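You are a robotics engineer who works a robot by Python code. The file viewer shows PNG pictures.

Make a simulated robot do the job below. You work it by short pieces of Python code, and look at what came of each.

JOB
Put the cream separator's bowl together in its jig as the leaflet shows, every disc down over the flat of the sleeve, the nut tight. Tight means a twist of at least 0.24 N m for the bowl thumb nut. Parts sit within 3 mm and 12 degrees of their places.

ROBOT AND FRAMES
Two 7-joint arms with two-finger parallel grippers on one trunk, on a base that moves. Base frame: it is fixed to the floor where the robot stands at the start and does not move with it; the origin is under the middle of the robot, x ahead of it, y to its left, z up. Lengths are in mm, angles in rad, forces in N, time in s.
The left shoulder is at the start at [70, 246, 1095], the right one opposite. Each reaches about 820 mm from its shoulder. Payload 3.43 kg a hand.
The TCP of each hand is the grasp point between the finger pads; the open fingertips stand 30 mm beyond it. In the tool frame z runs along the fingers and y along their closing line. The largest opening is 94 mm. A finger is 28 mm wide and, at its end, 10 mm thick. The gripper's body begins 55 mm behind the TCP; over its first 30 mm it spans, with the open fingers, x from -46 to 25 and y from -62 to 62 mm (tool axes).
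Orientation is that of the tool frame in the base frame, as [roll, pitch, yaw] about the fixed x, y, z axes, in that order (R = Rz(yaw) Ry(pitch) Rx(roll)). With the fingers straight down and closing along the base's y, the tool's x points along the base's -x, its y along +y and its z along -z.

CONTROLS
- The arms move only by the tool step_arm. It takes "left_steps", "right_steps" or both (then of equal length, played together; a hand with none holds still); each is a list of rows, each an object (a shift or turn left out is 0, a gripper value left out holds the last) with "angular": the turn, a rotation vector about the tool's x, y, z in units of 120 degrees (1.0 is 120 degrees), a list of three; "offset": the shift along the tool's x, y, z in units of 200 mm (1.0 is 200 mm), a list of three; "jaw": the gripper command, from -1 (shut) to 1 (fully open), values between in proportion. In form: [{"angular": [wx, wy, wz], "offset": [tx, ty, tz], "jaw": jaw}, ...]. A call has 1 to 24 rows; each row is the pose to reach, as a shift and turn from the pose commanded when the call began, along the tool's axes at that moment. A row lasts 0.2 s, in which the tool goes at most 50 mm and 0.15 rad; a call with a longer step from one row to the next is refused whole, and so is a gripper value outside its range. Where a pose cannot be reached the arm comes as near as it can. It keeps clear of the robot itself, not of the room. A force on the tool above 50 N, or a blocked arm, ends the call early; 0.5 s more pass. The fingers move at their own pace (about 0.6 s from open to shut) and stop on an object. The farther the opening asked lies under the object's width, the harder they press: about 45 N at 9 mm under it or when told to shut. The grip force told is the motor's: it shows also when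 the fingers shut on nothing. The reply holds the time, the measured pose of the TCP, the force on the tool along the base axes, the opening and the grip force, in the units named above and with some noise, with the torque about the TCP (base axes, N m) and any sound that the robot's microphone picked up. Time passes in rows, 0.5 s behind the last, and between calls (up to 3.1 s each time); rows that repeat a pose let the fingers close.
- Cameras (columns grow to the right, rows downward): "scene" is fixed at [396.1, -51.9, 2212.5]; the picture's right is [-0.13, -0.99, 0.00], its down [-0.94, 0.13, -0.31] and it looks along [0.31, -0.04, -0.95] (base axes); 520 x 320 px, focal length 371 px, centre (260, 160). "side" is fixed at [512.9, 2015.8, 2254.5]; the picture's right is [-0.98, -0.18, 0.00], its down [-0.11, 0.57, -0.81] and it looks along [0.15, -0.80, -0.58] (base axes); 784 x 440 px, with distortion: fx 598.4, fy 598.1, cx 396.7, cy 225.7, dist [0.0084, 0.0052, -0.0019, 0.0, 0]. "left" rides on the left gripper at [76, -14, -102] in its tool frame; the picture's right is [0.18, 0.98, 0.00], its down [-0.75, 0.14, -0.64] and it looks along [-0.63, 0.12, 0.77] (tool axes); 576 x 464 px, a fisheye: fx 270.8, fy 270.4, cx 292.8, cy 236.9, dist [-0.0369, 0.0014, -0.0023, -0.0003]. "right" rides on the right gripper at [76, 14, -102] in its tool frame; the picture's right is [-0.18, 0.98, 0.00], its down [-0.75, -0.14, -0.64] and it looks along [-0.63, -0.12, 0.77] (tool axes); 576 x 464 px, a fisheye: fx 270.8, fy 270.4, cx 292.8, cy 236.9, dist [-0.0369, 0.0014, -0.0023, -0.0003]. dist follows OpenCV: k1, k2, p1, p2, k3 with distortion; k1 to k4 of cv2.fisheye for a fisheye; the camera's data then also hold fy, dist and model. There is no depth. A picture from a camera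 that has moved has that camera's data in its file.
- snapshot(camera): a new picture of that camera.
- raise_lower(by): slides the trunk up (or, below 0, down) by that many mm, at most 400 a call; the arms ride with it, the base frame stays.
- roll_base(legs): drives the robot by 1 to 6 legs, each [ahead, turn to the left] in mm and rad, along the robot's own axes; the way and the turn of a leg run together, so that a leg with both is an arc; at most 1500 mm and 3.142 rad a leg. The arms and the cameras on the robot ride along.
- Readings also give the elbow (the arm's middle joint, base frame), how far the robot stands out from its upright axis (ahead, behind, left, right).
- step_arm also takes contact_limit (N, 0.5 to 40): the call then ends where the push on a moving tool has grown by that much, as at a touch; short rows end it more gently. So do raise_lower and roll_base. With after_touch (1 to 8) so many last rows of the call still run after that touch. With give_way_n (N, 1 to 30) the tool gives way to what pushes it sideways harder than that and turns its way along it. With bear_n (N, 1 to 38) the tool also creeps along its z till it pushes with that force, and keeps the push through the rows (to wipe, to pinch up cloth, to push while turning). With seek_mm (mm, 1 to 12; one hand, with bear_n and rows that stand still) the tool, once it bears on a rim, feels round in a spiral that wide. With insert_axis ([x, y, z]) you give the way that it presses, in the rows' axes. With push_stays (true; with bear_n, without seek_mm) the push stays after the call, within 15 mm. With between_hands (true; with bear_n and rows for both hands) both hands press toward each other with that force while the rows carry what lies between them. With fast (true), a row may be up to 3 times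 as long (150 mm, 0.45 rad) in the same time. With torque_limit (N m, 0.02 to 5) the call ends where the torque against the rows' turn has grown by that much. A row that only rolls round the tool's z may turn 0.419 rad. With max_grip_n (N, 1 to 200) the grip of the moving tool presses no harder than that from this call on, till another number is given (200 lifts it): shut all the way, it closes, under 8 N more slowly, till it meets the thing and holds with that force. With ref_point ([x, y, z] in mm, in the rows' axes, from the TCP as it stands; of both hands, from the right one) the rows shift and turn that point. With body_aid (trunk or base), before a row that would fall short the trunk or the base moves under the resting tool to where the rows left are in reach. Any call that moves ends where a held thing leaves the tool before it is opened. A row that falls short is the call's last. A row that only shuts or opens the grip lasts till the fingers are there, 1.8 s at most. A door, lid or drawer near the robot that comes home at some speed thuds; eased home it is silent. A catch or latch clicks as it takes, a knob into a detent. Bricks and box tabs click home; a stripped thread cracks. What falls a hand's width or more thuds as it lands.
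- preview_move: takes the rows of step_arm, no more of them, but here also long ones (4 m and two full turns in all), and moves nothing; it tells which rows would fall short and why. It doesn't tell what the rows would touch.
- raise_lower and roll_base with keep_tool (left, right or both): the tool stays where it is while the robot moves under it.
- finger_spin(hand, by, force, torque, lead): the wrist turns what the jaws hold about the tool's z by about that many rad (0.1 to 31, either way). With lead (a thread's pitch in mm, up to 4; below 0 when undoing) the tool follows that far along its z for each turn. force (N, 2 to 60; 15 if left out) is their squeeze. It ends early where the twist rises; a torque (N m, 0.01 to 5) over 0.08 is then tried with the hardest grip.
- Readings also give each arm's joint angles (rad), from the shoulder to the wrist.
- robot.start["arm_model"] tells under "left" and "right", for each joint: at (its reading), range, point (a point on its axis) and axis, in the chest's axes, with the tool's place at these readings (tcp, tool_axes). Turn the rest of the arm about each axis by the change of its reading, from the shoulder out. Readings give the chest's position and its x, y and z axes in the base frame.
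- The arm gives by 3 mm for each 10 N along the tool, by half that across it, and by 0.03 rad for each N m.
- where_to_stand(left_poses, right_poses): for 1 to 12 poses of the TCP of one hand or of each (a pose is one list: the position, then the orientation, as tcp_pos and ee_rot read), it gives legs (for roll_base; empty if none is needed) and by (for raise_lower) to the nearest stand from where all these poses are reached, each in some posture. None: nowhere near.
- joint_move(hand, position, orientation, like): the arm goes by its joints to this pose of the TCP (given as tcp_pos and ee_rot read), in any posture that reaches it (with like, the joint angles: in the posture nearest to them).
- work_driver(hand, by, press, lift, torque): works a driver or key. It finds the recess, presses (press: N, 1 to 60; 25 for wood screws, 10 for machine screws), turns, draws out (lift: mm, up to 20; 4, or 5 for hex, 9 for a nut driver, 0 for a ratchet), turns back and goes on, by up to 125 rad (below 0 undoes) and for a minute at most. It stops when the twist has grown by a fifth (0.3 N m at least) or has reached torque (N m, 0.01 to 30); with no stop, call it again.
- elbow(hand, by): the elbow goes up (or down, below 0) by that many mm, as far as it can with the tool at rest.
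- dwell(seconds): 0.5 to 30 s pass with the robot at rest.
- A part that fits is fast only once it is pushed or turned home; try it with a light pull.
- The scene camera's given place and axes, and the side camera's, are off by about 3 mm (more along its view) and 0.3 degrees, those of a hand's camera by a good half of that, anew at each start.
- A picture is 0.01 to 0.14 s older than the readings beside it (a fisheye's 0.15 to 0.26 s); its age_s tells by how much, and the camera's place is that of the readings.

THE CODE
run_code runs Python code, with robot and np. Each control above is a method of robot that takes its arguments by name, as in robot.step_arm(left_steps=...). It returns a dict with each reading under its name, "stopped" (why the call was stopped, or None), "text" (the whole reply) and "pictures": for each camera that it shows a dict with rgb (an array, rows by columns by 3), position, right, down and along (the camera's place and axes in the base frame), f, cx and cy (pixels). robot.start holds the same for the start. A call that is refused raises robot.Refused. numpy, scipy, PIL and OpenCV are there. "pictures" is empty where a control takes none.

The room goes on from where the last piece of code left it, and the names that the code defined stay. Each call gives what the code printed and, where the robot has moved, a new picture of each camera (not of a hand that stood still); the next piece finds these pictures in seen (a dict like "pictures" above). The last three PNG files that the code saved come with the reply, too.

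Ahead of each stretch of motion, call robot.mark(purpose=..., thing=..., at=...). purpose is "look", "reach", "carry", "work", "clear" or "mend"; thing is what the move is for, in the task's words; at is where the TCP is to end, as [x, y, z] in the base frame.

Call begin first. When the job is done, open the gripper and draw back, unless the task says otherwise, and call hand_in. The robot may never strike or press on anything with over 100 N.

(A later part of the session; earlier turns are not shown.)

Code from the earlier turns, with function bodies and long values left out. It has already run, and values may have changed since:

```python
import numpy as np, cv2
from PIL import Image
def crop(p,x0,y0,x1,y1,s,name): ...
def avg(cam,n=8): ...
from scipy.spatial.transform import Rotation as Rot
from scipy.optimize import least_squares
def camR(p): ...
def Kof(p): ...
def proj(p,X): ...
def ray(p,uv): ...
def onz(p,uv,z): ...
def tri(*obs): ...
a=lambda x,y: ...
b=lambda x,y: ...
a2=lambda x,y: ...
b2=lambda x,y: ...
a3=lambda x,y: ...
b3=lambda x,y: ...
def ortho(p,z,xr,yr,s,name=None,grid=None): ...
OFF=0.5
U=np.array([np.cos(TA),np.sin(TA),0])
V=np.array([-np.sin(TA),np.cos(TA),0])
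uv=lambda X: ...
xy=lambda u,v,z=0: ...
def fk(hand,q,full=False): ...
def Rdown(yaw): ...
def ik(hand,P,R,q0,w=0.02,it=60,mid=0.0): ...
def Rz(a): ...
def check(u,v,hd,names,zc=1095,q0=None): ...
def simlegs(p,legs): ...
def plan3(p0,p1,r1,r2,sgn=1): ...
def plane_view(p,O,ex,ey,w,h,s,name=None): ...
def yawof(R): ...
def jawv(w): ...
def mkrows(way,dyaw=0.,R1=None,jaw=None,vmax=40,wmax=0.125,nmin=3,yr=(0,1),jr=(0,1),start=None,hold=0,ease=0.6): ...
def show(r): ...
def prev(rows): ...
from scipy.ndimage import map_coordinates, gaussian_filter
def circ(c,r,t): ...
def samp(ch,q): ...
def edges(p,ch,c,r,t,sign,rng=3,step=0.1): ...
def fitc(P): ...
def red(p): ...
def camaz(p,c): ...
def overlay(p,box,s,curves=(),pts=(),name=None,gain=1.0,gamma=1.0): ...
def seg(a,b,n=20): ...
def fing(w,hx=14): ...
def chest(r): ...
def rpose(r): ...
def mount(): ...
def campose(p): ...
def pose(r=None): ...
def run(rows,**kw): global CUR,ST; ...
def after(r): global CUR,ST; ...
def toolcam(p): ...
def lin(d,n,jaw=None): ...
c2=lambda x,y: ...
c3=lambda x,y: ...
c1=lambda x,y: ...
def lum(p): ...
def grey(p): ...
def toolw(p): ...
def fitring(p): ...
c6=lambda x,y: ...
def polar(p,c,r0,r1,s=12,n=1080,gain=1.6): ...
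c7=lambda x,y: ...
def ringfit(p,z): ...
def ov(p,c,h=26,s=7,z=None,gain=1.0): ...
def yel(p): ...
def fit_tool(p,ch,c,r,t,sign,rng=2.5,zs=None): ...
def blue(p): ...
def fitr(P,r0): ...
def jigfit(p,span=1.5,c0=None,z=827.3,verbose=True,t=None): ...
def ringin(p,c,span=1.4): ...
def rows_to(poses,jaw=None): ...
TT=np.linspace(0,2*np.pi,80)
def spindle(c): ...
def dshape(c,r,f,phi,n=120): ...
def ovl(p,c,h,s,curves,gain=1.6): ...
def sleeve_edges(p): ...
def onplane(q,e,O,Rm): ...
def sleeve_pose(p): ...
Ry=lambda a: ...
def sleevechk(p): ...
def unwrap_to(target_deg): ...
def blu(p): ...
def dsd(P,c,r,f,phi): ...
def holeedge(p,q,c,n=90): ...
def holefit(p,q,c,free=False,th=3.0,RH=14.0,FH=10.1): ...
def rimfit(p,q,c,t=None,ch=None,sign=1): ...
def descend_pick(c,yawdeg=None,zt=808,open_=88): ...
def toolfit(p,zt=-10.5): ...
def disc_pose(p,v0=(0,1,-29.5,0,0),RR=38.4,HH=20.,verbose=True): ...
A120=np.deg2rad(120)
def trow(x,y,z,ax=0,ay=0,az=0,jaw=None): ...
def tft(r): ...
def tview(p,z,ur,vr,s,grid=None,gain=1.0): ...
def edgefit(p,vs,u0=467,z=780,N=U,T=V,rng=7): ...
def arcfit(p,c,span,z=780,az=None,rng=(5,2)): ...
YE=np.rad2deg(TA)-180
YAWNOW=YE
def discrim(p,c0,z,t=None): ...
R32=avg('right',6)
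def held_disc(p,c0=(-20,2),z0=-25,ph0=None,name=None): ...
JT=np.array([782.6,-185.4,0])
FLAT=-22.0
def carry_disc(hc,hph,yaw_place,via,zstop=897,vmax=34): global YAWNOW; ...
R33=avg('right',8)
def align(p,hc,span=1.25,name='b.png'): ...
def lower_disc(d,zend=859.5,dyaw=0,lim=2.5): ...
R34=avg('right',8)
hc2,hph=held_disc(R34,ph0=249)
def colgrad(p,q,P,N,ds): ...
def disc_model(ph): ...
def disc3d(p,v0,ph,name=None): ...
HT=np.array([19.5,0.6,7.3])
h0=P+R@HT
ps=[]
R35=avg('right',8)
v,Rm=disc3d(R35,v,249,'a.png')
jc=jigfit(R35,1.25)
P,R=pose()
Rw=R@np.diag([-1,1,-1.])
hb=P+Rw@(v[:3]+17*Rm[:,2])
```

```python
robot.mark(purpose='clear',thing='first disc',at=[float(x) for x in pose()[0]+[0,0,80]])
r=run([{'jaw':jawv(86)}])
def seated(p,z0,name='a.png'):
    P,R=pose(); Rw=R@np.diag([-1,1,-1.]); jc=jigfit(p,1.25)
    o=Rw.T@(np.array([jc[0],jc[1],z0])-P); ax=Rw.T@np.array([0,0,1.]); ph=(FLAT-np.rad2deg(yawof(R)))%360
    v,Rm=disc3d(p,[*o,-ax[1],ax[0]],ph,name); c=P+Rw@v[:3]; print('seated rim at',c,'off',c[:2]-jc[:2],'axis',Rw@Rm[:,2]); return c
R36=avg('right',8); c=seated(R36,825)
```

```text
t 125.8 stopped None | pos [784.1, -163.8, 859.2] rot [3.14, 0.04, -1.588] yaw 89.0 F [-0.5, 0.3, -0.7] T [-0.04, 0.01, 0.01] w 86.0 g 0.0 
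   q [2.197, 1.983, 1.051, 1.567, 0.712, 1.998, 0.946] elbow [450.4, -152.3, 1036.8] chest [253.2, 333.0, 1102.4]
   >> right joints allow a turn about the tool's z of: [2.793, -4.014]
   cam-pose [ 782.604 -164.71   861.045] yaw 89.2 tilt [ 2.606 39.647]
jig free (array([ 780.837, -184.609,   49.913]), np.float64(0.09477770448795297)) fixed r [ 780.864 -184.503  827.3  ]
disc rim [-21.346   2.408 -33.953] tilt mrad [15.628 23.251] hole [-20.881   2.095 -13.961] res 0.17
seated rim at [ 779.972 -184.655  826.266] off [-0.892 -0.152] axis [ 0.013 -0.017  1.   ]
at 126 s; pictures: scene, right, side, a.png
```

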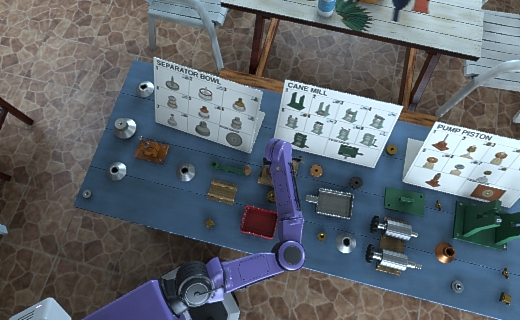

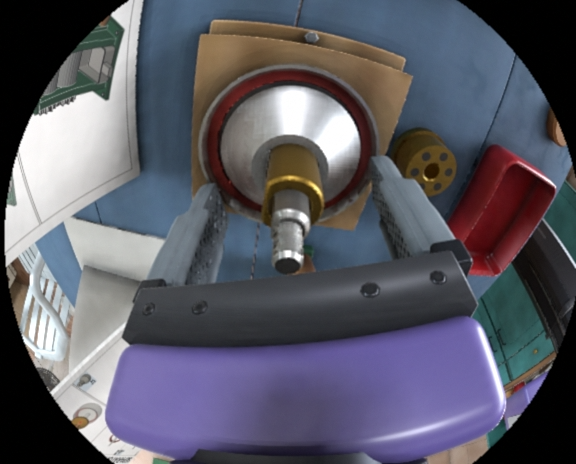

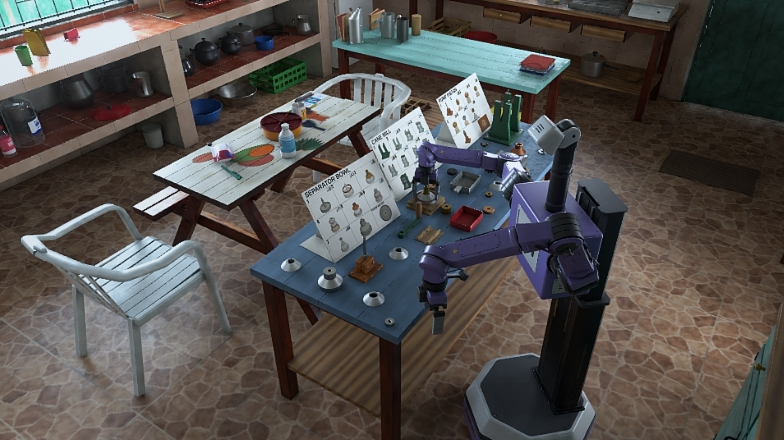

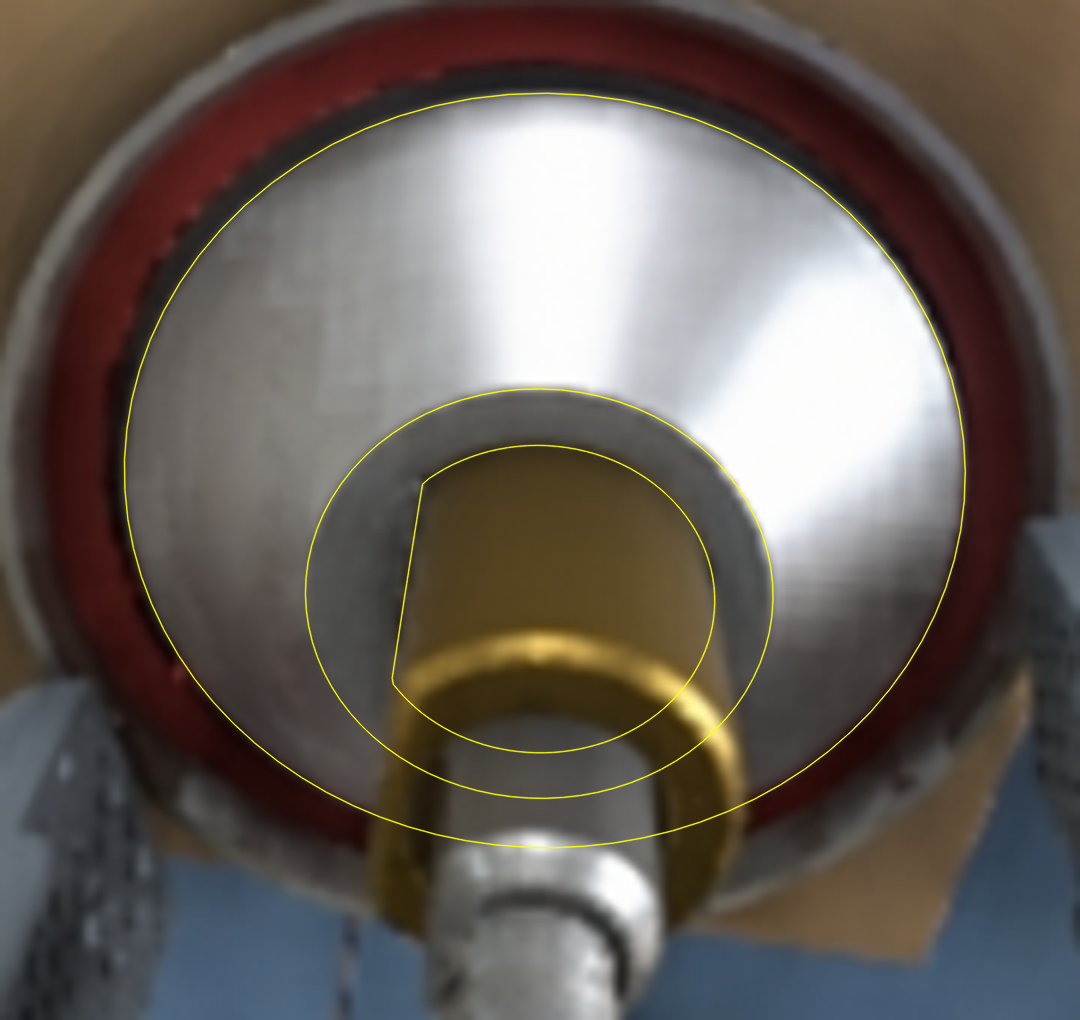

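```python
UE=468.3; ZP=812.7
def go_behind(c0,c1,via,gap=52,nbr=-360):
    global YAWNOW
    d=(c1-c0)/np.linalg.norm(c1-c0); yd=np.rad2deg(np.arctan2(d[1],d[0]))%360+nbr; Bk=c0-d*gap
    rows=mkrows(list(via)+[Bk+[0,0,850],Bk+[0,0,ZP]],unwrap_to(yd),jaw=44,vmax=36,yr=(0.12,0.85),jr=(0.25,0.7))
    return rows,d,yd
C0=np.array([840.0,183.7,0]); C1=xy(UE+12,525)
robot.mark(purpose='reach',thing='second disc',at=[float(x) for x in C0+U*52+[0,0,ZP]])
P=pose()[0]
rows,dirv,yd=go_behind(C0,C1,[P+[0,2,50],P+[8,45,84],[860,100,915]])
print(yd); prev(rows); r=run(rows); YAWNOW=yd
R37=avg('right',4); print(arcfit(R37,C0,0.5))
```

```text
-211.54680403175394
17 rows: every row is in reach
t 129.7 stopped None | pos [888.6, 156.1, 812.7] rot [3.14, 0.001, -0.555] yaw 148.2 F [0.2, 0.0, 0.0] T [0.02, 0.01, -0.01] w 44.2 g 0.1 
   q [1.758, 1.105, 1.042, 1.541, 1.26, 1.44, 0.915] elbow [644.1, -42.3, 1119.4] chest [253.3, 333.1, 1102.8]
   >> right joints allow a turn about the tool's z of: [2.094, -3.84]
   cam-pose [886.644 154.002 812.416] yaw 148.3 tilt [0.942 1.351]
(array([840.905, 177.946, 780.   ]), np.float64(0.08228703949041716))
at 130 s; pictures: scene, right, side
```

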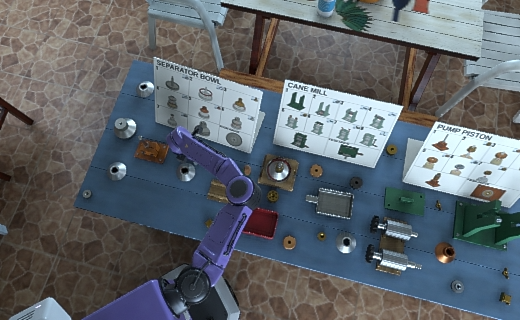

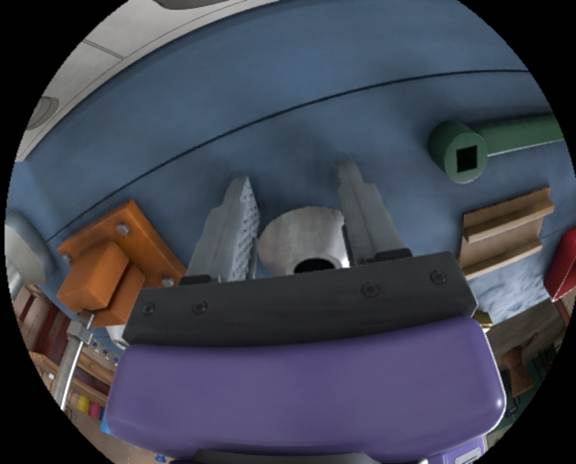

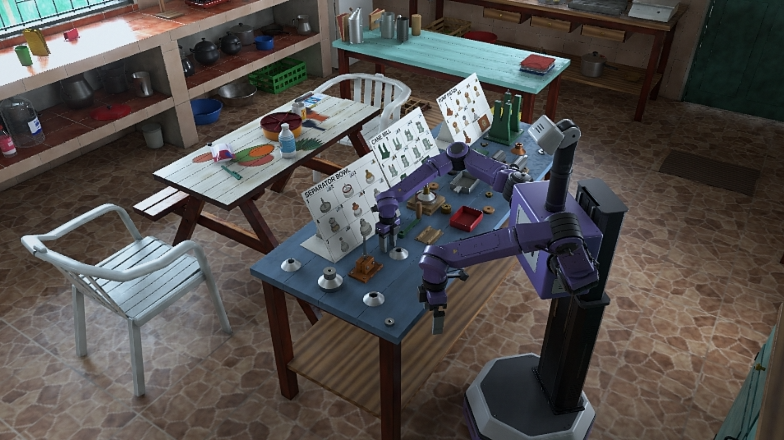

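```python
def push_to(c1,dirv,yd,n=22,side=0.):
    P,R=pose(); E=c1-dirv*40+[0,0,ZP]; Rg=Rdown(np.deg2rad(yd)); S0=P+R[:,1]*side
    t=np.arange(1,n+1)/n; t=0.25*t+0.75*(3*t*t-2*t**3)
    return run(rows_to([((P if i==0 else S0)*(1-g)+E*g,Rg) for i,g in enumerate(t)]))
def edge_meas(p,N=U,T=V,u0=None,z=780,name='b.png'):
    """N: inward normal of the edge. Returns disc centre, edge place near it, and the margin."""
    u0=u0 or UE; P,R=pose(); c,res=arcfit(p,P-R[:,0]*40,0.5,z); cu,cv=c@N,c@T
    ds=np.arange(-5,5,0.1); im=p['rgb'].astype(float); out=[]
    for dv in np.r_[np.arange(-110,-58,4),np.arange(60,112,4)]:
        w=proj(p,(u0+ds)[:,None]*N+(cv+dv)*T+[0,0,z]); val=np.stack([samp(np.sqrt(im[...,k]+10),w) for k in range(3)],1)
        g=np.linalg.norm(np.gradient(gaussian_filter(val,(2,0)),axis=0),axis=1); out.append((dv,u0+ds[g.argmax()],g.max()))
    o=np.array(out); l=np.median(o[o[:,0]<0,1]); r_=np.median(o[o[:,0]>0,1]); ue=(l+r_)/2
    print('disc',round(cu,1),round(cv,1),'res %.2f'%res,'edge',round(l,1),round(r_,1),'margin %.1f'%(cu-ue))
    us=np.arange(u0+55,u0-40,-1/6); vs=np.arange(cv+110,cv-110,-1/6)*(1 if np.cross(N,T)[2]>0 else 1); A,B=np.meshgrid(us,vs,indexing='ij')
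    q=proj(p,A.reshape(-1,1)*N+B.reshape(-1,1)*T+[0,0,z]).reshape(A.shape+(2,)).astype(np.float32)
    v=np.ascontiguousarray(np.clip(cv2.remap(p['rgb'],q[...,0]-OFF,q[...,1]-OFF,cv2.INTER_CUBIC)*1.3,0,255).astype(np.uint8))
    v[int((u0+55-ue)*6),::10]=(255,255,0); cv2.circle(v,(660,int((u0+55-cu)*6)),int(38.5*6),(0,255,0),1); cv2.circle(v,(660,int((u0+55-cu)*6)),3,(0,255,0),-1)
    Image.fromarray(v).save(name); return c,ue,cu-ue
robot.mark(purpose='work',thing='second disc',at=[float(x) for x in C1-dirv*40+[0,0,ZP]])
r=push_to(C1,dirv,yd,side=2)
R38=avg('right',6); c,ue,a0=edge_meas(R38)
```

```text
t 134.5 stopped None | pos [678.0, 285.2, 815.6] rot [-3.142, 0.001, -0.555] yaw 148.2 F [1.2, 0.5, 0.4] T [-0.01, 0.0, 0.03] w 44.2 g 0.0 
   q [1.768, 1.047, 1.04, 2.251, 0.998, 1.459, 1.714] elbow [651.6, -30.3, 1120.4] chest [253.0, 333.1, 1102.8]
   >> right joints allow a turn about the tool's z of: [1.396, -4.887]
   cam-pose [676.805 283.806 814.683] yaw 148.3 tilt [ 1.769 -0.296]
disc 482.7 523.4 res 0.09 edge 467.5 470.0 margin 14.0
at 135 s; pictures: scene, right, side, b.png
```

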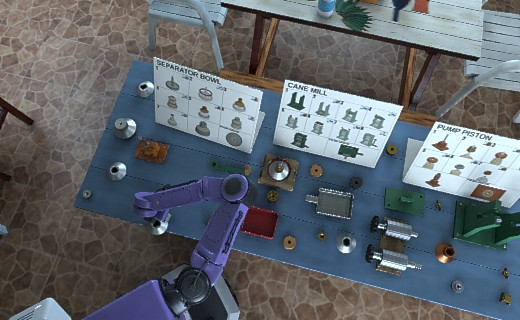

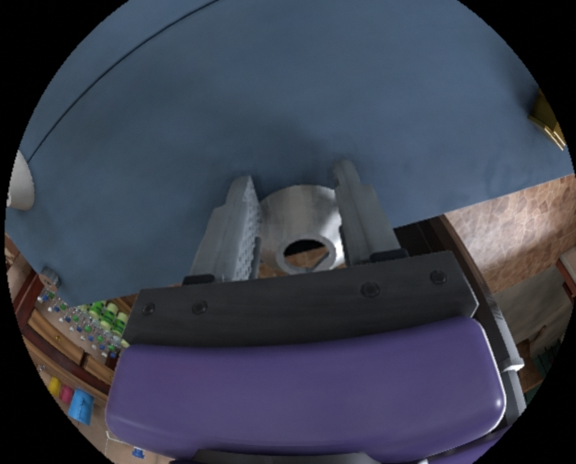

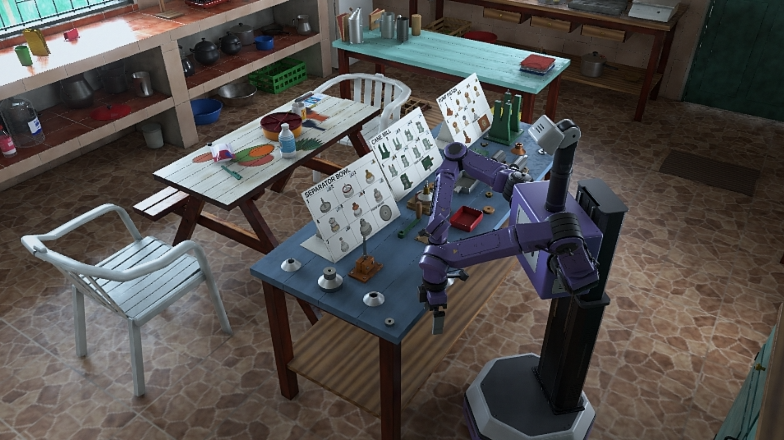

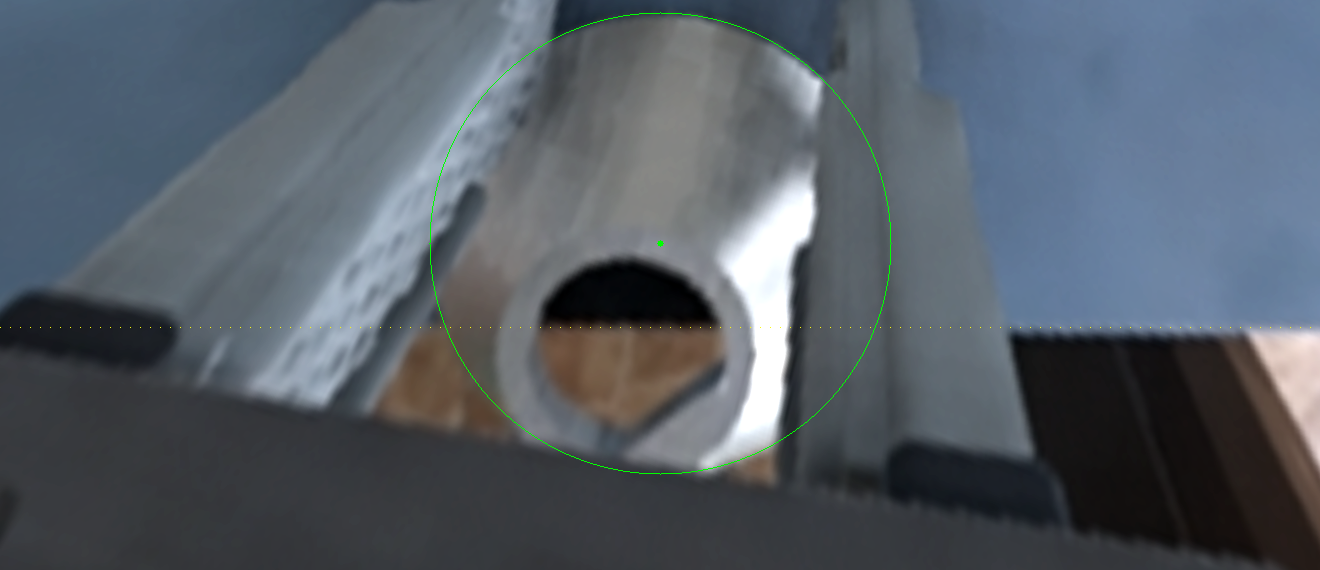

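```python
def finish_and_step(c,ue,a0,dirv,a=4.8,N=U,T=V,ye=None,clear=4.5):
    global YAWNOW
    ye=YE if ye is None else ye
    P,R=pose(); L=(a0-a)/abs(dirv@N); assert 0<=L<16
    rows=rows_to([(P+dirv*L*g,R) for g in (0.25,0.6,0.88,1)])
    P1=P+dirv*L; cv=(P1+dirv*39)@T*0.5+(c+dirv*L)@T*0.5; G=N*(ue-14-clear)+T*cv
    st=mkrows([P1-dirv*2.5+[0,0,15],(P1+G)/2*[1,1,0]+[0,0,836],G+[0,0,824],G+[0,0,806.3]],unwrap_to(ye),jaw=92,vmax=11,yr=(0.15,0.75),jr=(0.08,0.45),start=(P1,R))
    off=R.T@(P1-P)/200
    for x in st: x['offset']=[float(k) for k in np.array(x['offset'])+off]
    print(len(rows)+len(st)); r=run(rows+st); YAWNOW=ye; return r
def edge_tool(p,z):
    q=toolw(p); ds=np.arange(-26,-12,0.1); im=p['rgb'].astype(float); out=[]
    for y in np.r_[np.arange(-95,-66,4),np.arange(66,95,4)]:
        w=proj(q,np.stack([ds,np.full(len(ds),y),np.full(len(ds),z)],1)); val=np.stack([samp(np.sqrt(im[...,k]+10),w) for k in range(3)],1)
        out.append((y,ds[np.linalg.norm(np.gradient(gaussian_filter(val,(2,0)),axis=0),axis=1).argmax()]))
    o=np.array(out); return np.median(o[o[:,0]<0,1]),np.median(o[o[:,0]>0,1])
def look_edge(p):
    f,e=discrim(p,(-23,1),-26); z=-26-(38.4/f[0][2]-1)*128.5; f,e=discrim(p,f[0][:2],z); l,r_=edge_tool(p,z)
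    print('disc in tool',f,'z %.1f'%z,'edge x %.1f %.1f'%(l,r_),'margin %.1f'%((l+r_)/2-f[0][0]))
    Image.fromarray(ovl(toolw(p),np.array([-15,0,z]),75,7,[circ([f[0][0],f[0][1],z],38.4,TT),seg([l,-80,z],[r_,80,z])],1.3)).save('b.png')
    return f[0],z,(l+r_)/2
robot.mark(purpose='reach',thing='second disc',at=[float(x) for x in xy(454,525,806)])
r=finish_and_step(c,468.9,13.8,dirv)
R39=avg('right',5); f,z,ex=look_edge(R39)
```

```text
16
t 138.3 stopped None | pos [616.2, 317.2, 804.8] rot [3.14, 0.004, -0.387] yaw 157.8 F [-1.0, 0.1, 0.3] T [0.0, -0.03, 0.0] w 91.9 g 0.0 
   q [1.705, 0.901, 1.065, 2.347, 0.927, 1.457, 1.808] elbow [670.1, 10.6, 1116.2] chest [253.9, 333.5, 1103.2]
   >> right joints allow a turn about the tool's z of: [2.443, -5.061]
   cam-pose [617.144 317.034 805.755] yaw 157.9 tilt [-0.77   0.116]
disc in tool (array([-22.06 ,   0.3  ,  38.384]), np.float64(0.07415515168388964)) z -26.5 edge x -18.7 -18.2 margin 3.6
at 138 s; pictures: scene, right, side, b.png
```

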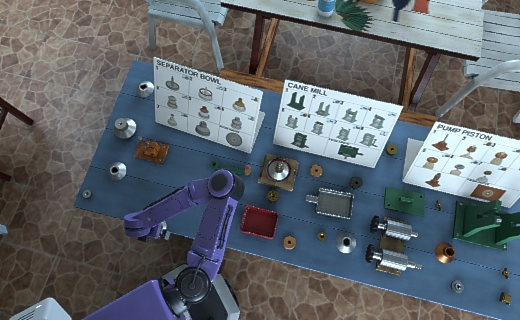

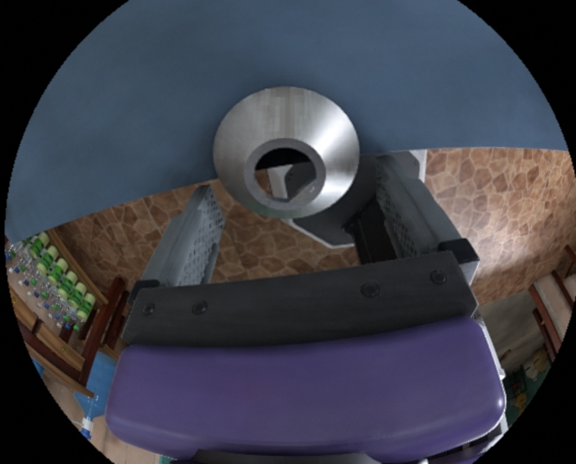

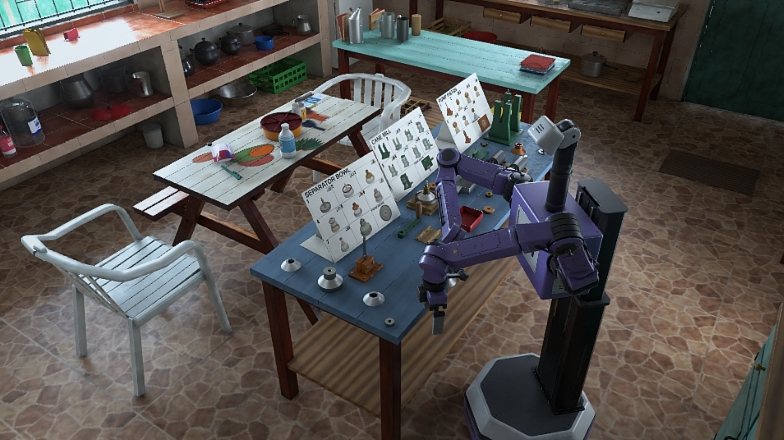

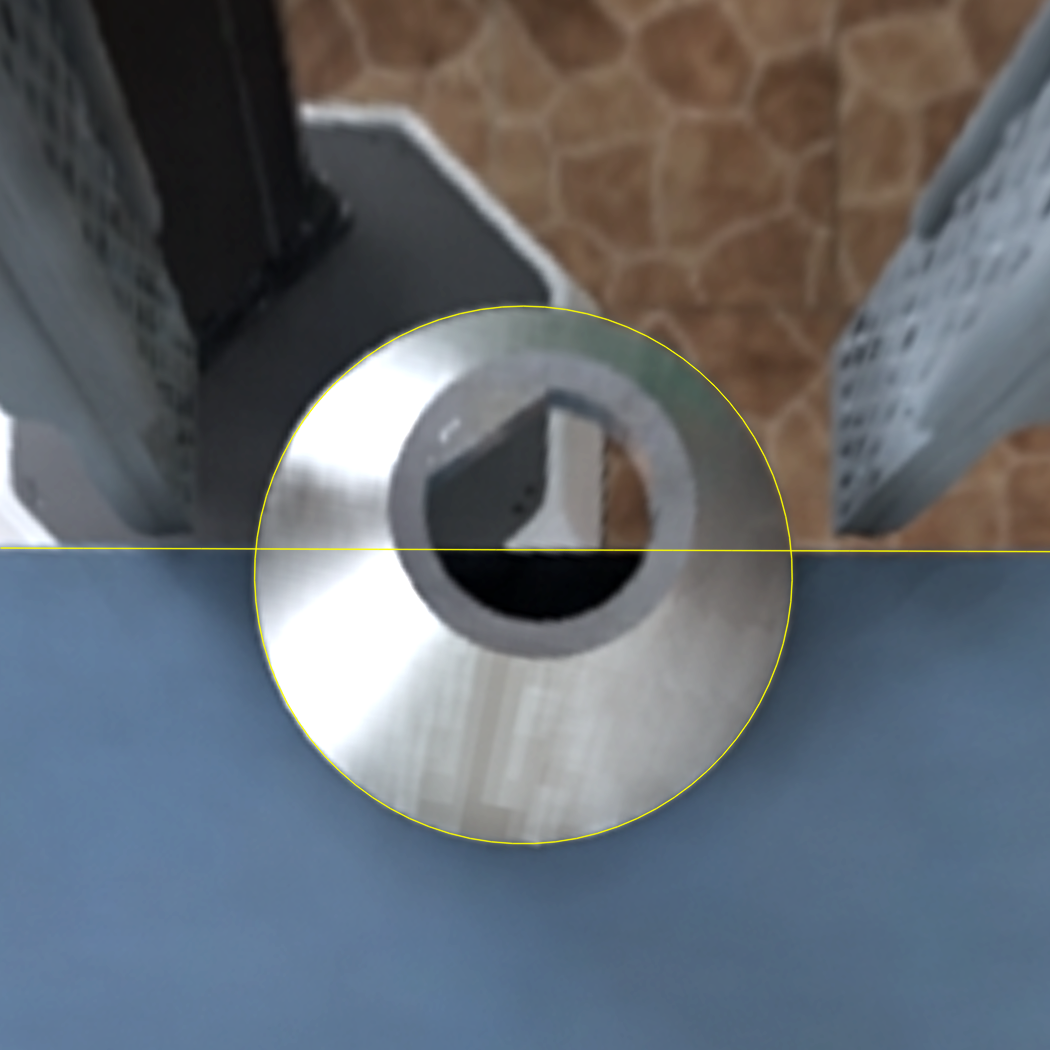

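```python
def grip_edge(f,z,ex,g=24):
    dx=-ex-16.0; dy=f[1]-1.3; dz=max(0,-z-25.8)
    return run([trow(dx*0.5,dy*0.5,dz*0.5,jaw=87),trow(dx,dy,dz,jaw=83),trow(dx,dy,dz,jaw=50),trow(dx,dy,dz,jaw=50)],max_grip_n=g)
r=grip_edge(f,z,ex); print(tft(r))
R40=avg('right',8); hc,hph=held_disc(R40,ph0=36,name='b.png'); v,Rm=disc3d(R40,[hc[0],hc[1],hc[2]-20,0,0],hph)
```

```text
t 139.8 stopped None | pos [618.4, 318.4, 803.9] rot [3.135, 0.009, -0.385] yaw 157.9 F [-2.7, 0.3, 0.4] T [0.02, 0.1, -0.15] w 72.4 g 21.2 
   q [1.703, 0.899, 1.066, 2.335, 0.937, 1.454, 1.798] elbow [675.1, 10.0, 1116.6] chest [253.4, 333.5, 1103.2]
   >> right joints allow a turn about the tool's z of: [2.443, -5.061]
   cam-pose [617.126 317.675 804.379] yaw 158.0 tilt [-8.657 -2.253]
(array([-2.618,  0.737, -0.377]), array([-0.018, -0.101,  0.15 ]))
rim (array([-23.385,   1.534,  38.413]), np.float64(0.06753468420519937)) z -24.2 flat 32.0
disc rim [-23.5     1.581 -23.761] tilt mrad [5.774 5.979] hole [-23.381   1.466  -3.762] res 0.12
at 140 s; pictures: scene, right, side, b.png
```

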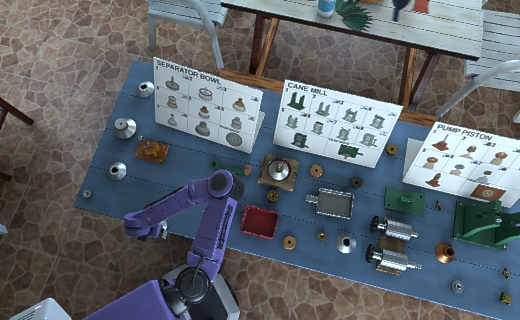

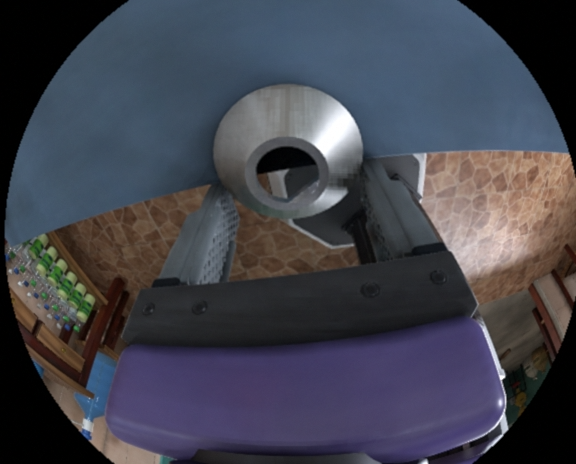

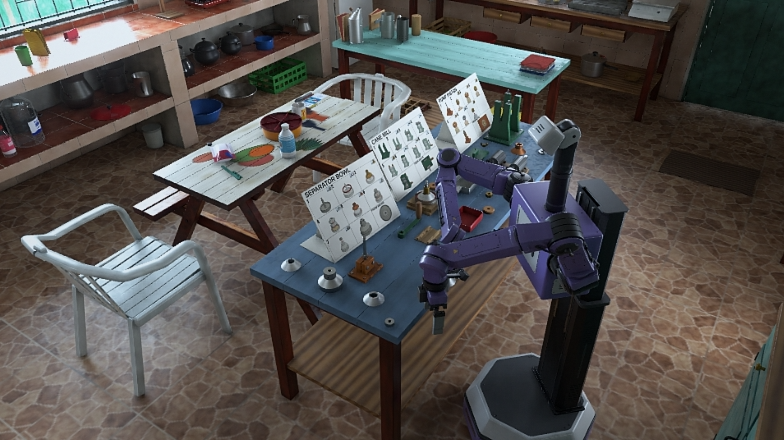

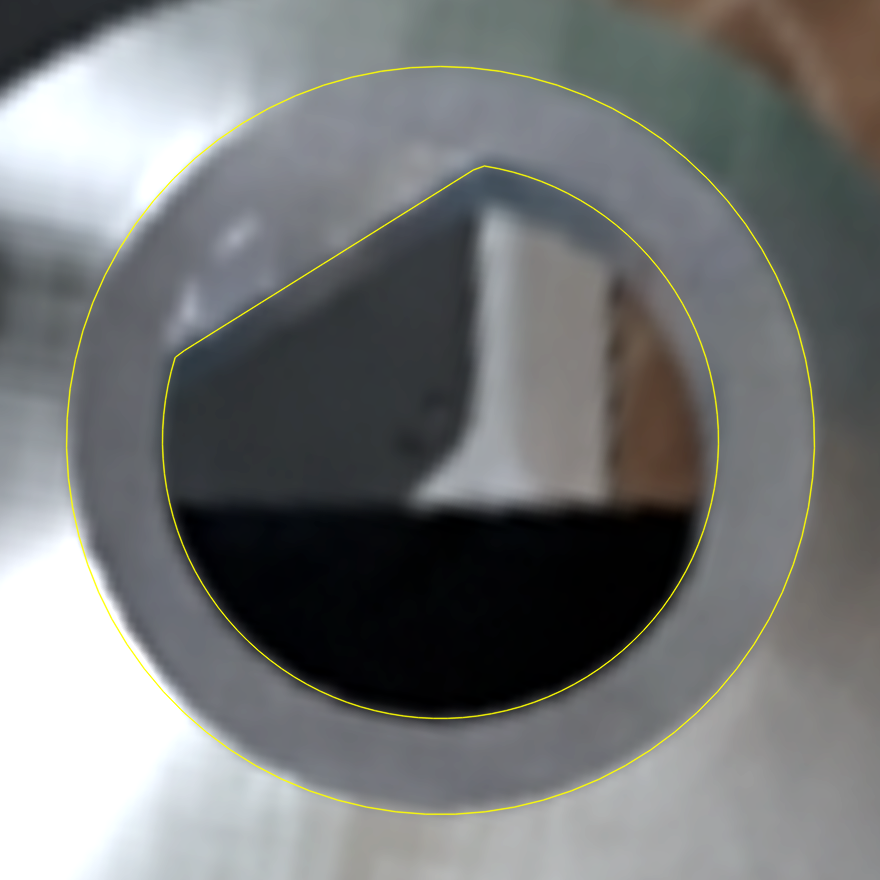

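```python
robot.mark(purpose='carry',thing='disc (second)',at=[768,-203,897])
r=run([trow(-0.6,0,-2),trow(-0.6,0,-5),trow(0,0,-9),trow(6,0,-13),trow(18,2,-16),trow(32,5,-19),trow(44,9,-22),trow(50,12,-24)])
p=avg('right',6)
v,Rm=disc3d(p,[hc[0],hc[1],hc[2]-20,0,0],hph,'a.png')
print(hc,hph)
```

```text
t 141.9 stopped None | pos [661.7, 287.6, 826.7] rot [3.137, 0.004, -0.383] yaw 158.1 F [0.6, 0.3, -1.1] T [-0.02, -0.02, 0.02] w 72.4 g 20.7 
   q [1.799, 1.044, 1.045, 2.304, 1.012, 1.489, 1.576] elbow [652.3, -28.1, 1126.4] chest [253.9, 333.3, 1103.2]
   >> right joints allow a turn about the tool's z of: [1.571, -4.712]
   cam-pose [659.829 288.049 826.837] yaw 158.1 tilt [-5.737 -1.021]
disc rim [-23.573   1.547 -23.949] tilt mrad [6.684 2.782] hole [-23.518   1.413  -3.949] res 0.19
[-23.385   1.534  -4.239] 32.0
at 142 s; pictures: scene, right, side, a.png
```

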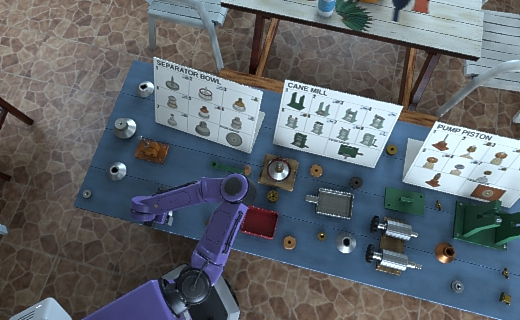

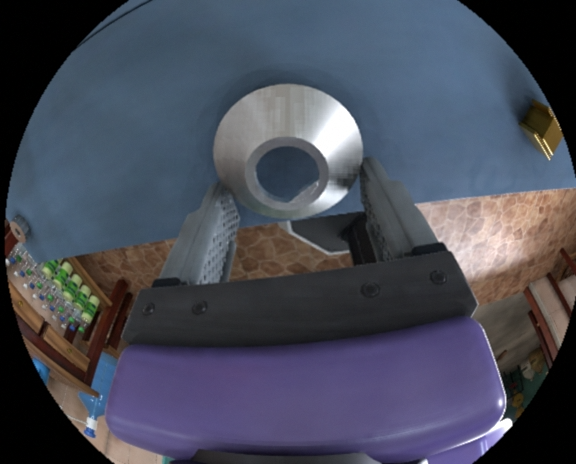

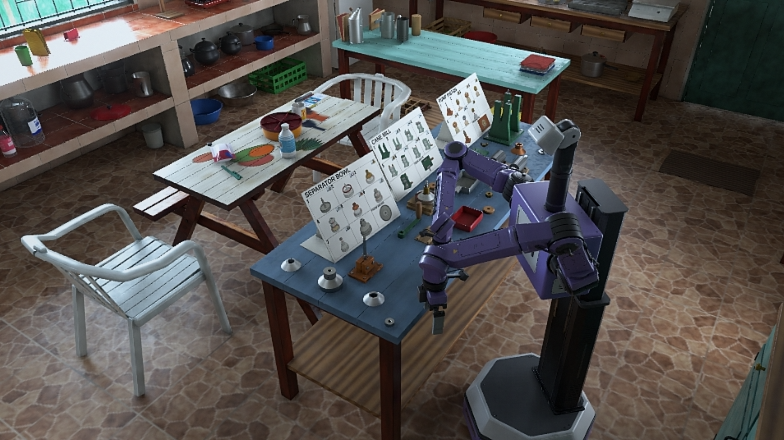

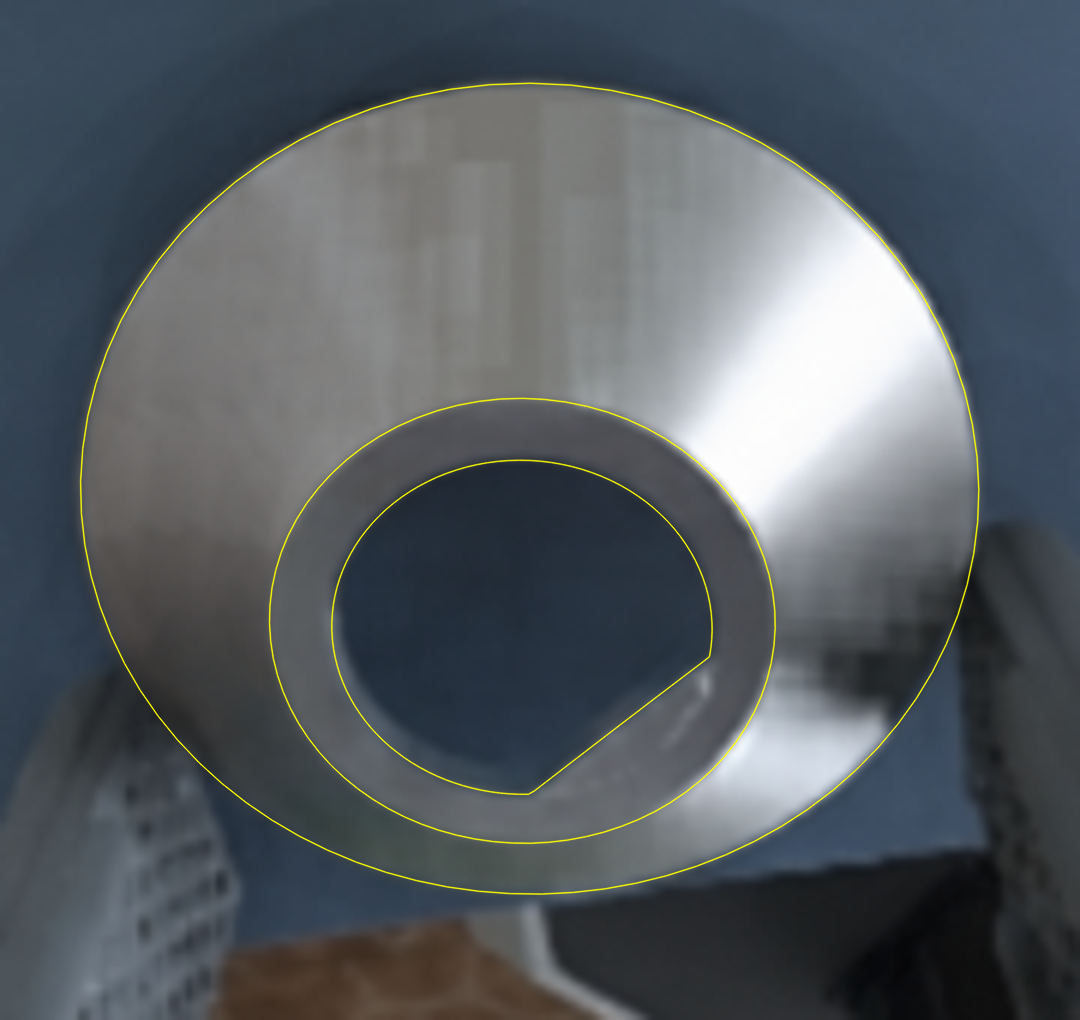

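```python
hc=np.array([-23.52,1.45,-3.95]); hph=32.0
yaw_place=FLAT-hph; print(yaw_place,YAWNOW)
Rg=Rdown(np.deg2rad(yaw_place)); T=JT-Rg@np.array([-hc[0],hc[1]-1.6,0]); print(T,JT)
via=[[705,190,880],[745,-20,942]]
rows=mkrows(via+[T+[-6,22,950],T+[0,0,944],T+[0,0,925],T+[0,0,897]],unwrap_to(yaw_place),vmax=34,wmax=0.14,yr=(0.02,0.8))
A=np.array([r_['angular'] for r_ in rows])*A120; O=np.array([r_['offset'] for r_ in rows])*200
print(np.round(np.linalg.norm(np.diff(A,axis=0),axis=1),3)); print(np.round(np.linalg.norm(np.diff(O,axis=0),axis=1),1))
_=prev(rows)
```

```text
-54.0 -202.2
[ 796.546 -204.34     0.   ] [ 782.6 -185.4    0. ]
[0.085 0.099 0.112 0.124 0.134 0.142 0.149 0.155 0.159 0.162 0.164 0.164 0.162 0.159 0.155 0.149 0.142 0.134 0.009 0.    0.    0.    0.   ]
[15.  17.5 19.8 21.8 23.6 25.1 26.4 27.4 28.1 28.6 28.9 28.9 28.6 28.1 27.4 26.4 25.1 23.6 29.7 27.2 19.7 20.6 16.8]
24 rows: every row is in reach
at 142 s; pictures: scene, side
```

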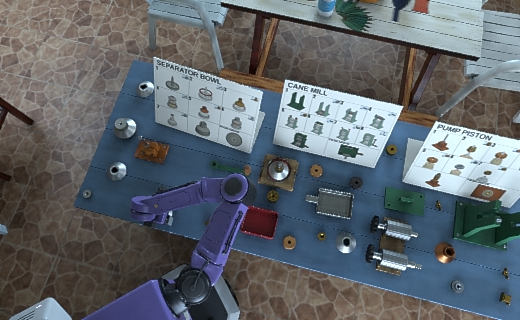

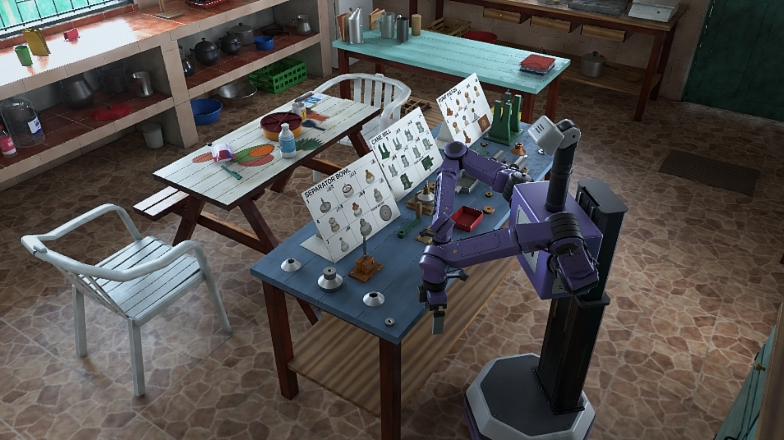

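```python
rows=mkrows(via+[T+[-6,22,950],T+[0,0,944],T+[0,0,930]],unwrap_to(yaw_place),vmax=34,wmax=0.125,yr=(0.0,0.95),ease=0.3)
A=np.array([r_['angular'] for r_ in rows])*A120; print(len(rows),np.linalg.norm(np.diff(A,axis=0),axis=1).max())
r=run(rows); YAWNOW=yaw_place
p=avg('right',6)
v,Rm=disc3d(p,[hc[0],hc[1],hc[2]-20,0,0],hph,'a.png')
h,jc=align(p,hc)
```

```text
24 0.12838947814347276
t 147.3 stopped None | pos [797.1, -203.9, 931.4] rot [3.138, -0.004, 2.2] yaw -53.9 F [0.4, 0.9, -0.4] T [0.0, 0.0, -0.01] w 72.2 g 20.3 
   q [1.777, 1.857, 1.487, 1.417, 0.806, 2.061, -2.957] elbow [465.6, -152.8, 1088.9] chest [253.8, 333.4, 1103.2]
   >> right joints allow a turn about the tool's z of: [6.283, 0.0]
   cam-pose [ 797.639 -204.09   931.284] yaw -53.9 tilt [-0.381  4.336]
disc rim [-23.792   1.485 -23.725] tilt mrad [1.935 2.493] hole [-23.742   1.446  -3.725] res 0.18
jig free (array([ 784.077, -183.126,   49.655]), np.float64(0.05541701800353849)) fixed r [ 784.234 -183.522  827.3  ]
hole [ 784.966 -184.206  927.425] off [ 0.732 -0.684] in tool [-0.984  0.189]
at 147 s; pictures: scene, right, side, a.png, b.png
```

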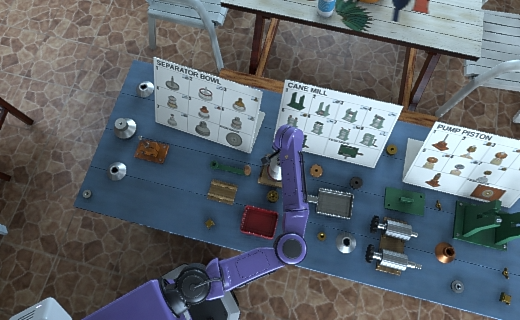

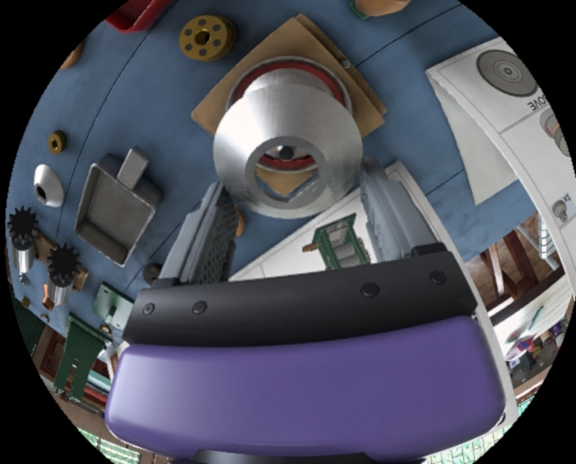

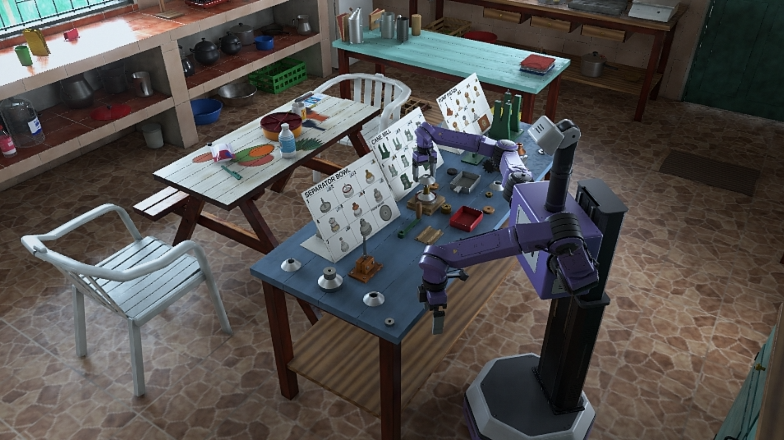

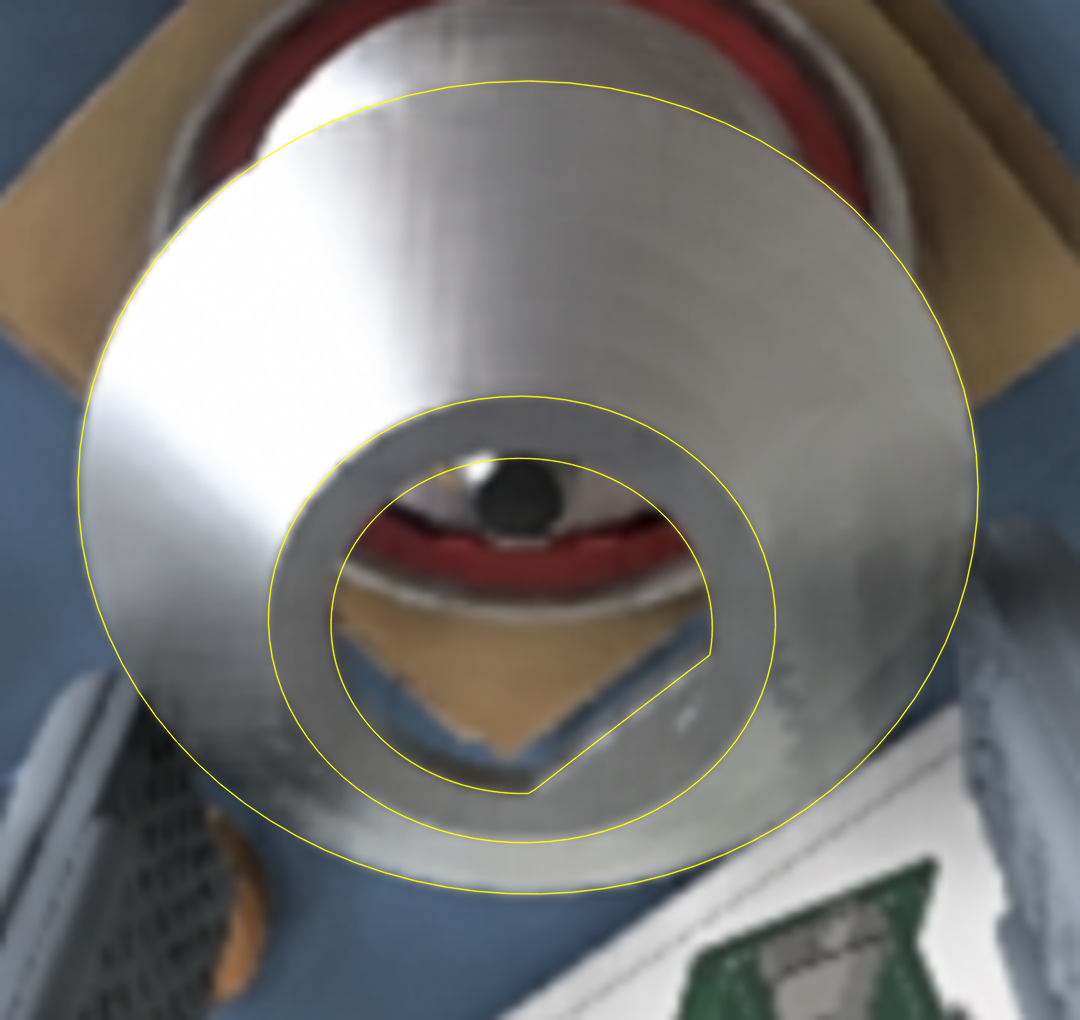

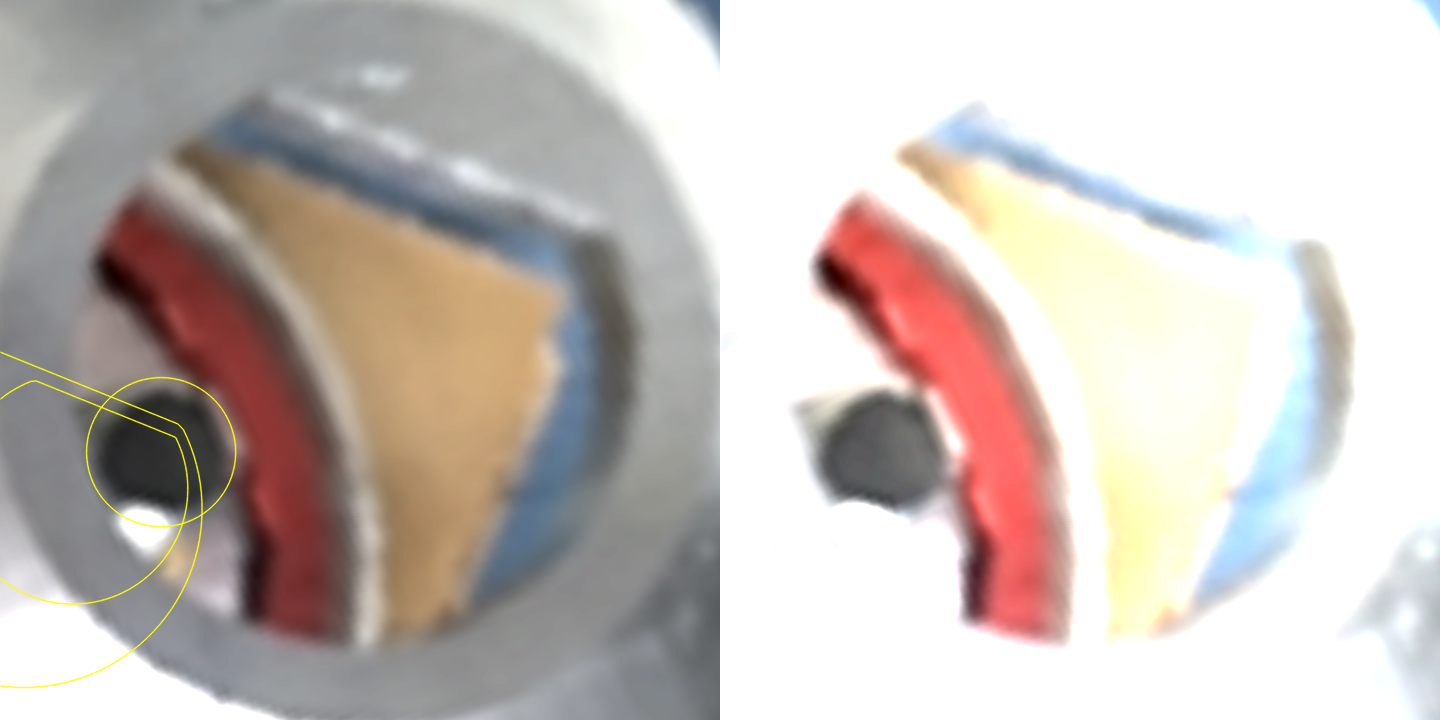

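```python
hc=np.array([-23.74,1.45,-3.75])
P,R=pose(); d=R@np.array([1.2,-0.1,0]); d[2]=0; Rg=Rdown(np.deg2rad(-54.2))
r=run(rows_to([(np.r_[(P+d*g)[:2],z],Rg) for g,z in ((0.4,928),(0.9,921),(1,912),(1,903),(1,896),(1,892),(1,891))]))
p=avg('right',6)
v,Rm=disc3d(p,[hc[0],hc[1],hc[2]-20,0,0],hph,'a.png')
h,jc=align(p,hc)
```

```text
t 149.1 stopped None | pos [795.4, -204.1, 890.9] rot [-3.139, 0.003, 2.191] yaw -54.5 F [-0.1, -0.6, -0.1] T [0.0, -0.03, 0.01] w 72.2 g 20.0 
   q [1.808, 1.869, 1.356, 1.428, 0.878, 1.915, -2.864] elbow [466.0, -154.0, 1085.4] chest [253.9, 333.3, 1103.2]
   >> right joints allow a turn about the tool's z of: [6.283, -0.175]
   cam-pose [ 795.968 -204.427  891.576] yaw -54.5 tilt [ 0.702 -3.583]
disc rim [-23.817   1.499 -23.838] tilt mrad [2.08 3.56] hole [-23.746   1.457  -3.839] res 0.19
jig free (array([ 784.304, -183.266,   49.557]), np.float64(0.060629743699973204)) fixed r [ 784.52  -183.766  827.3  ]
hole [ 783.364 -184.272  887.745] off [-1.156 -0.506] in tool [ 0.259 -1.235]
at 149 s; pictures: scene, right, side, a.png, b.png
```

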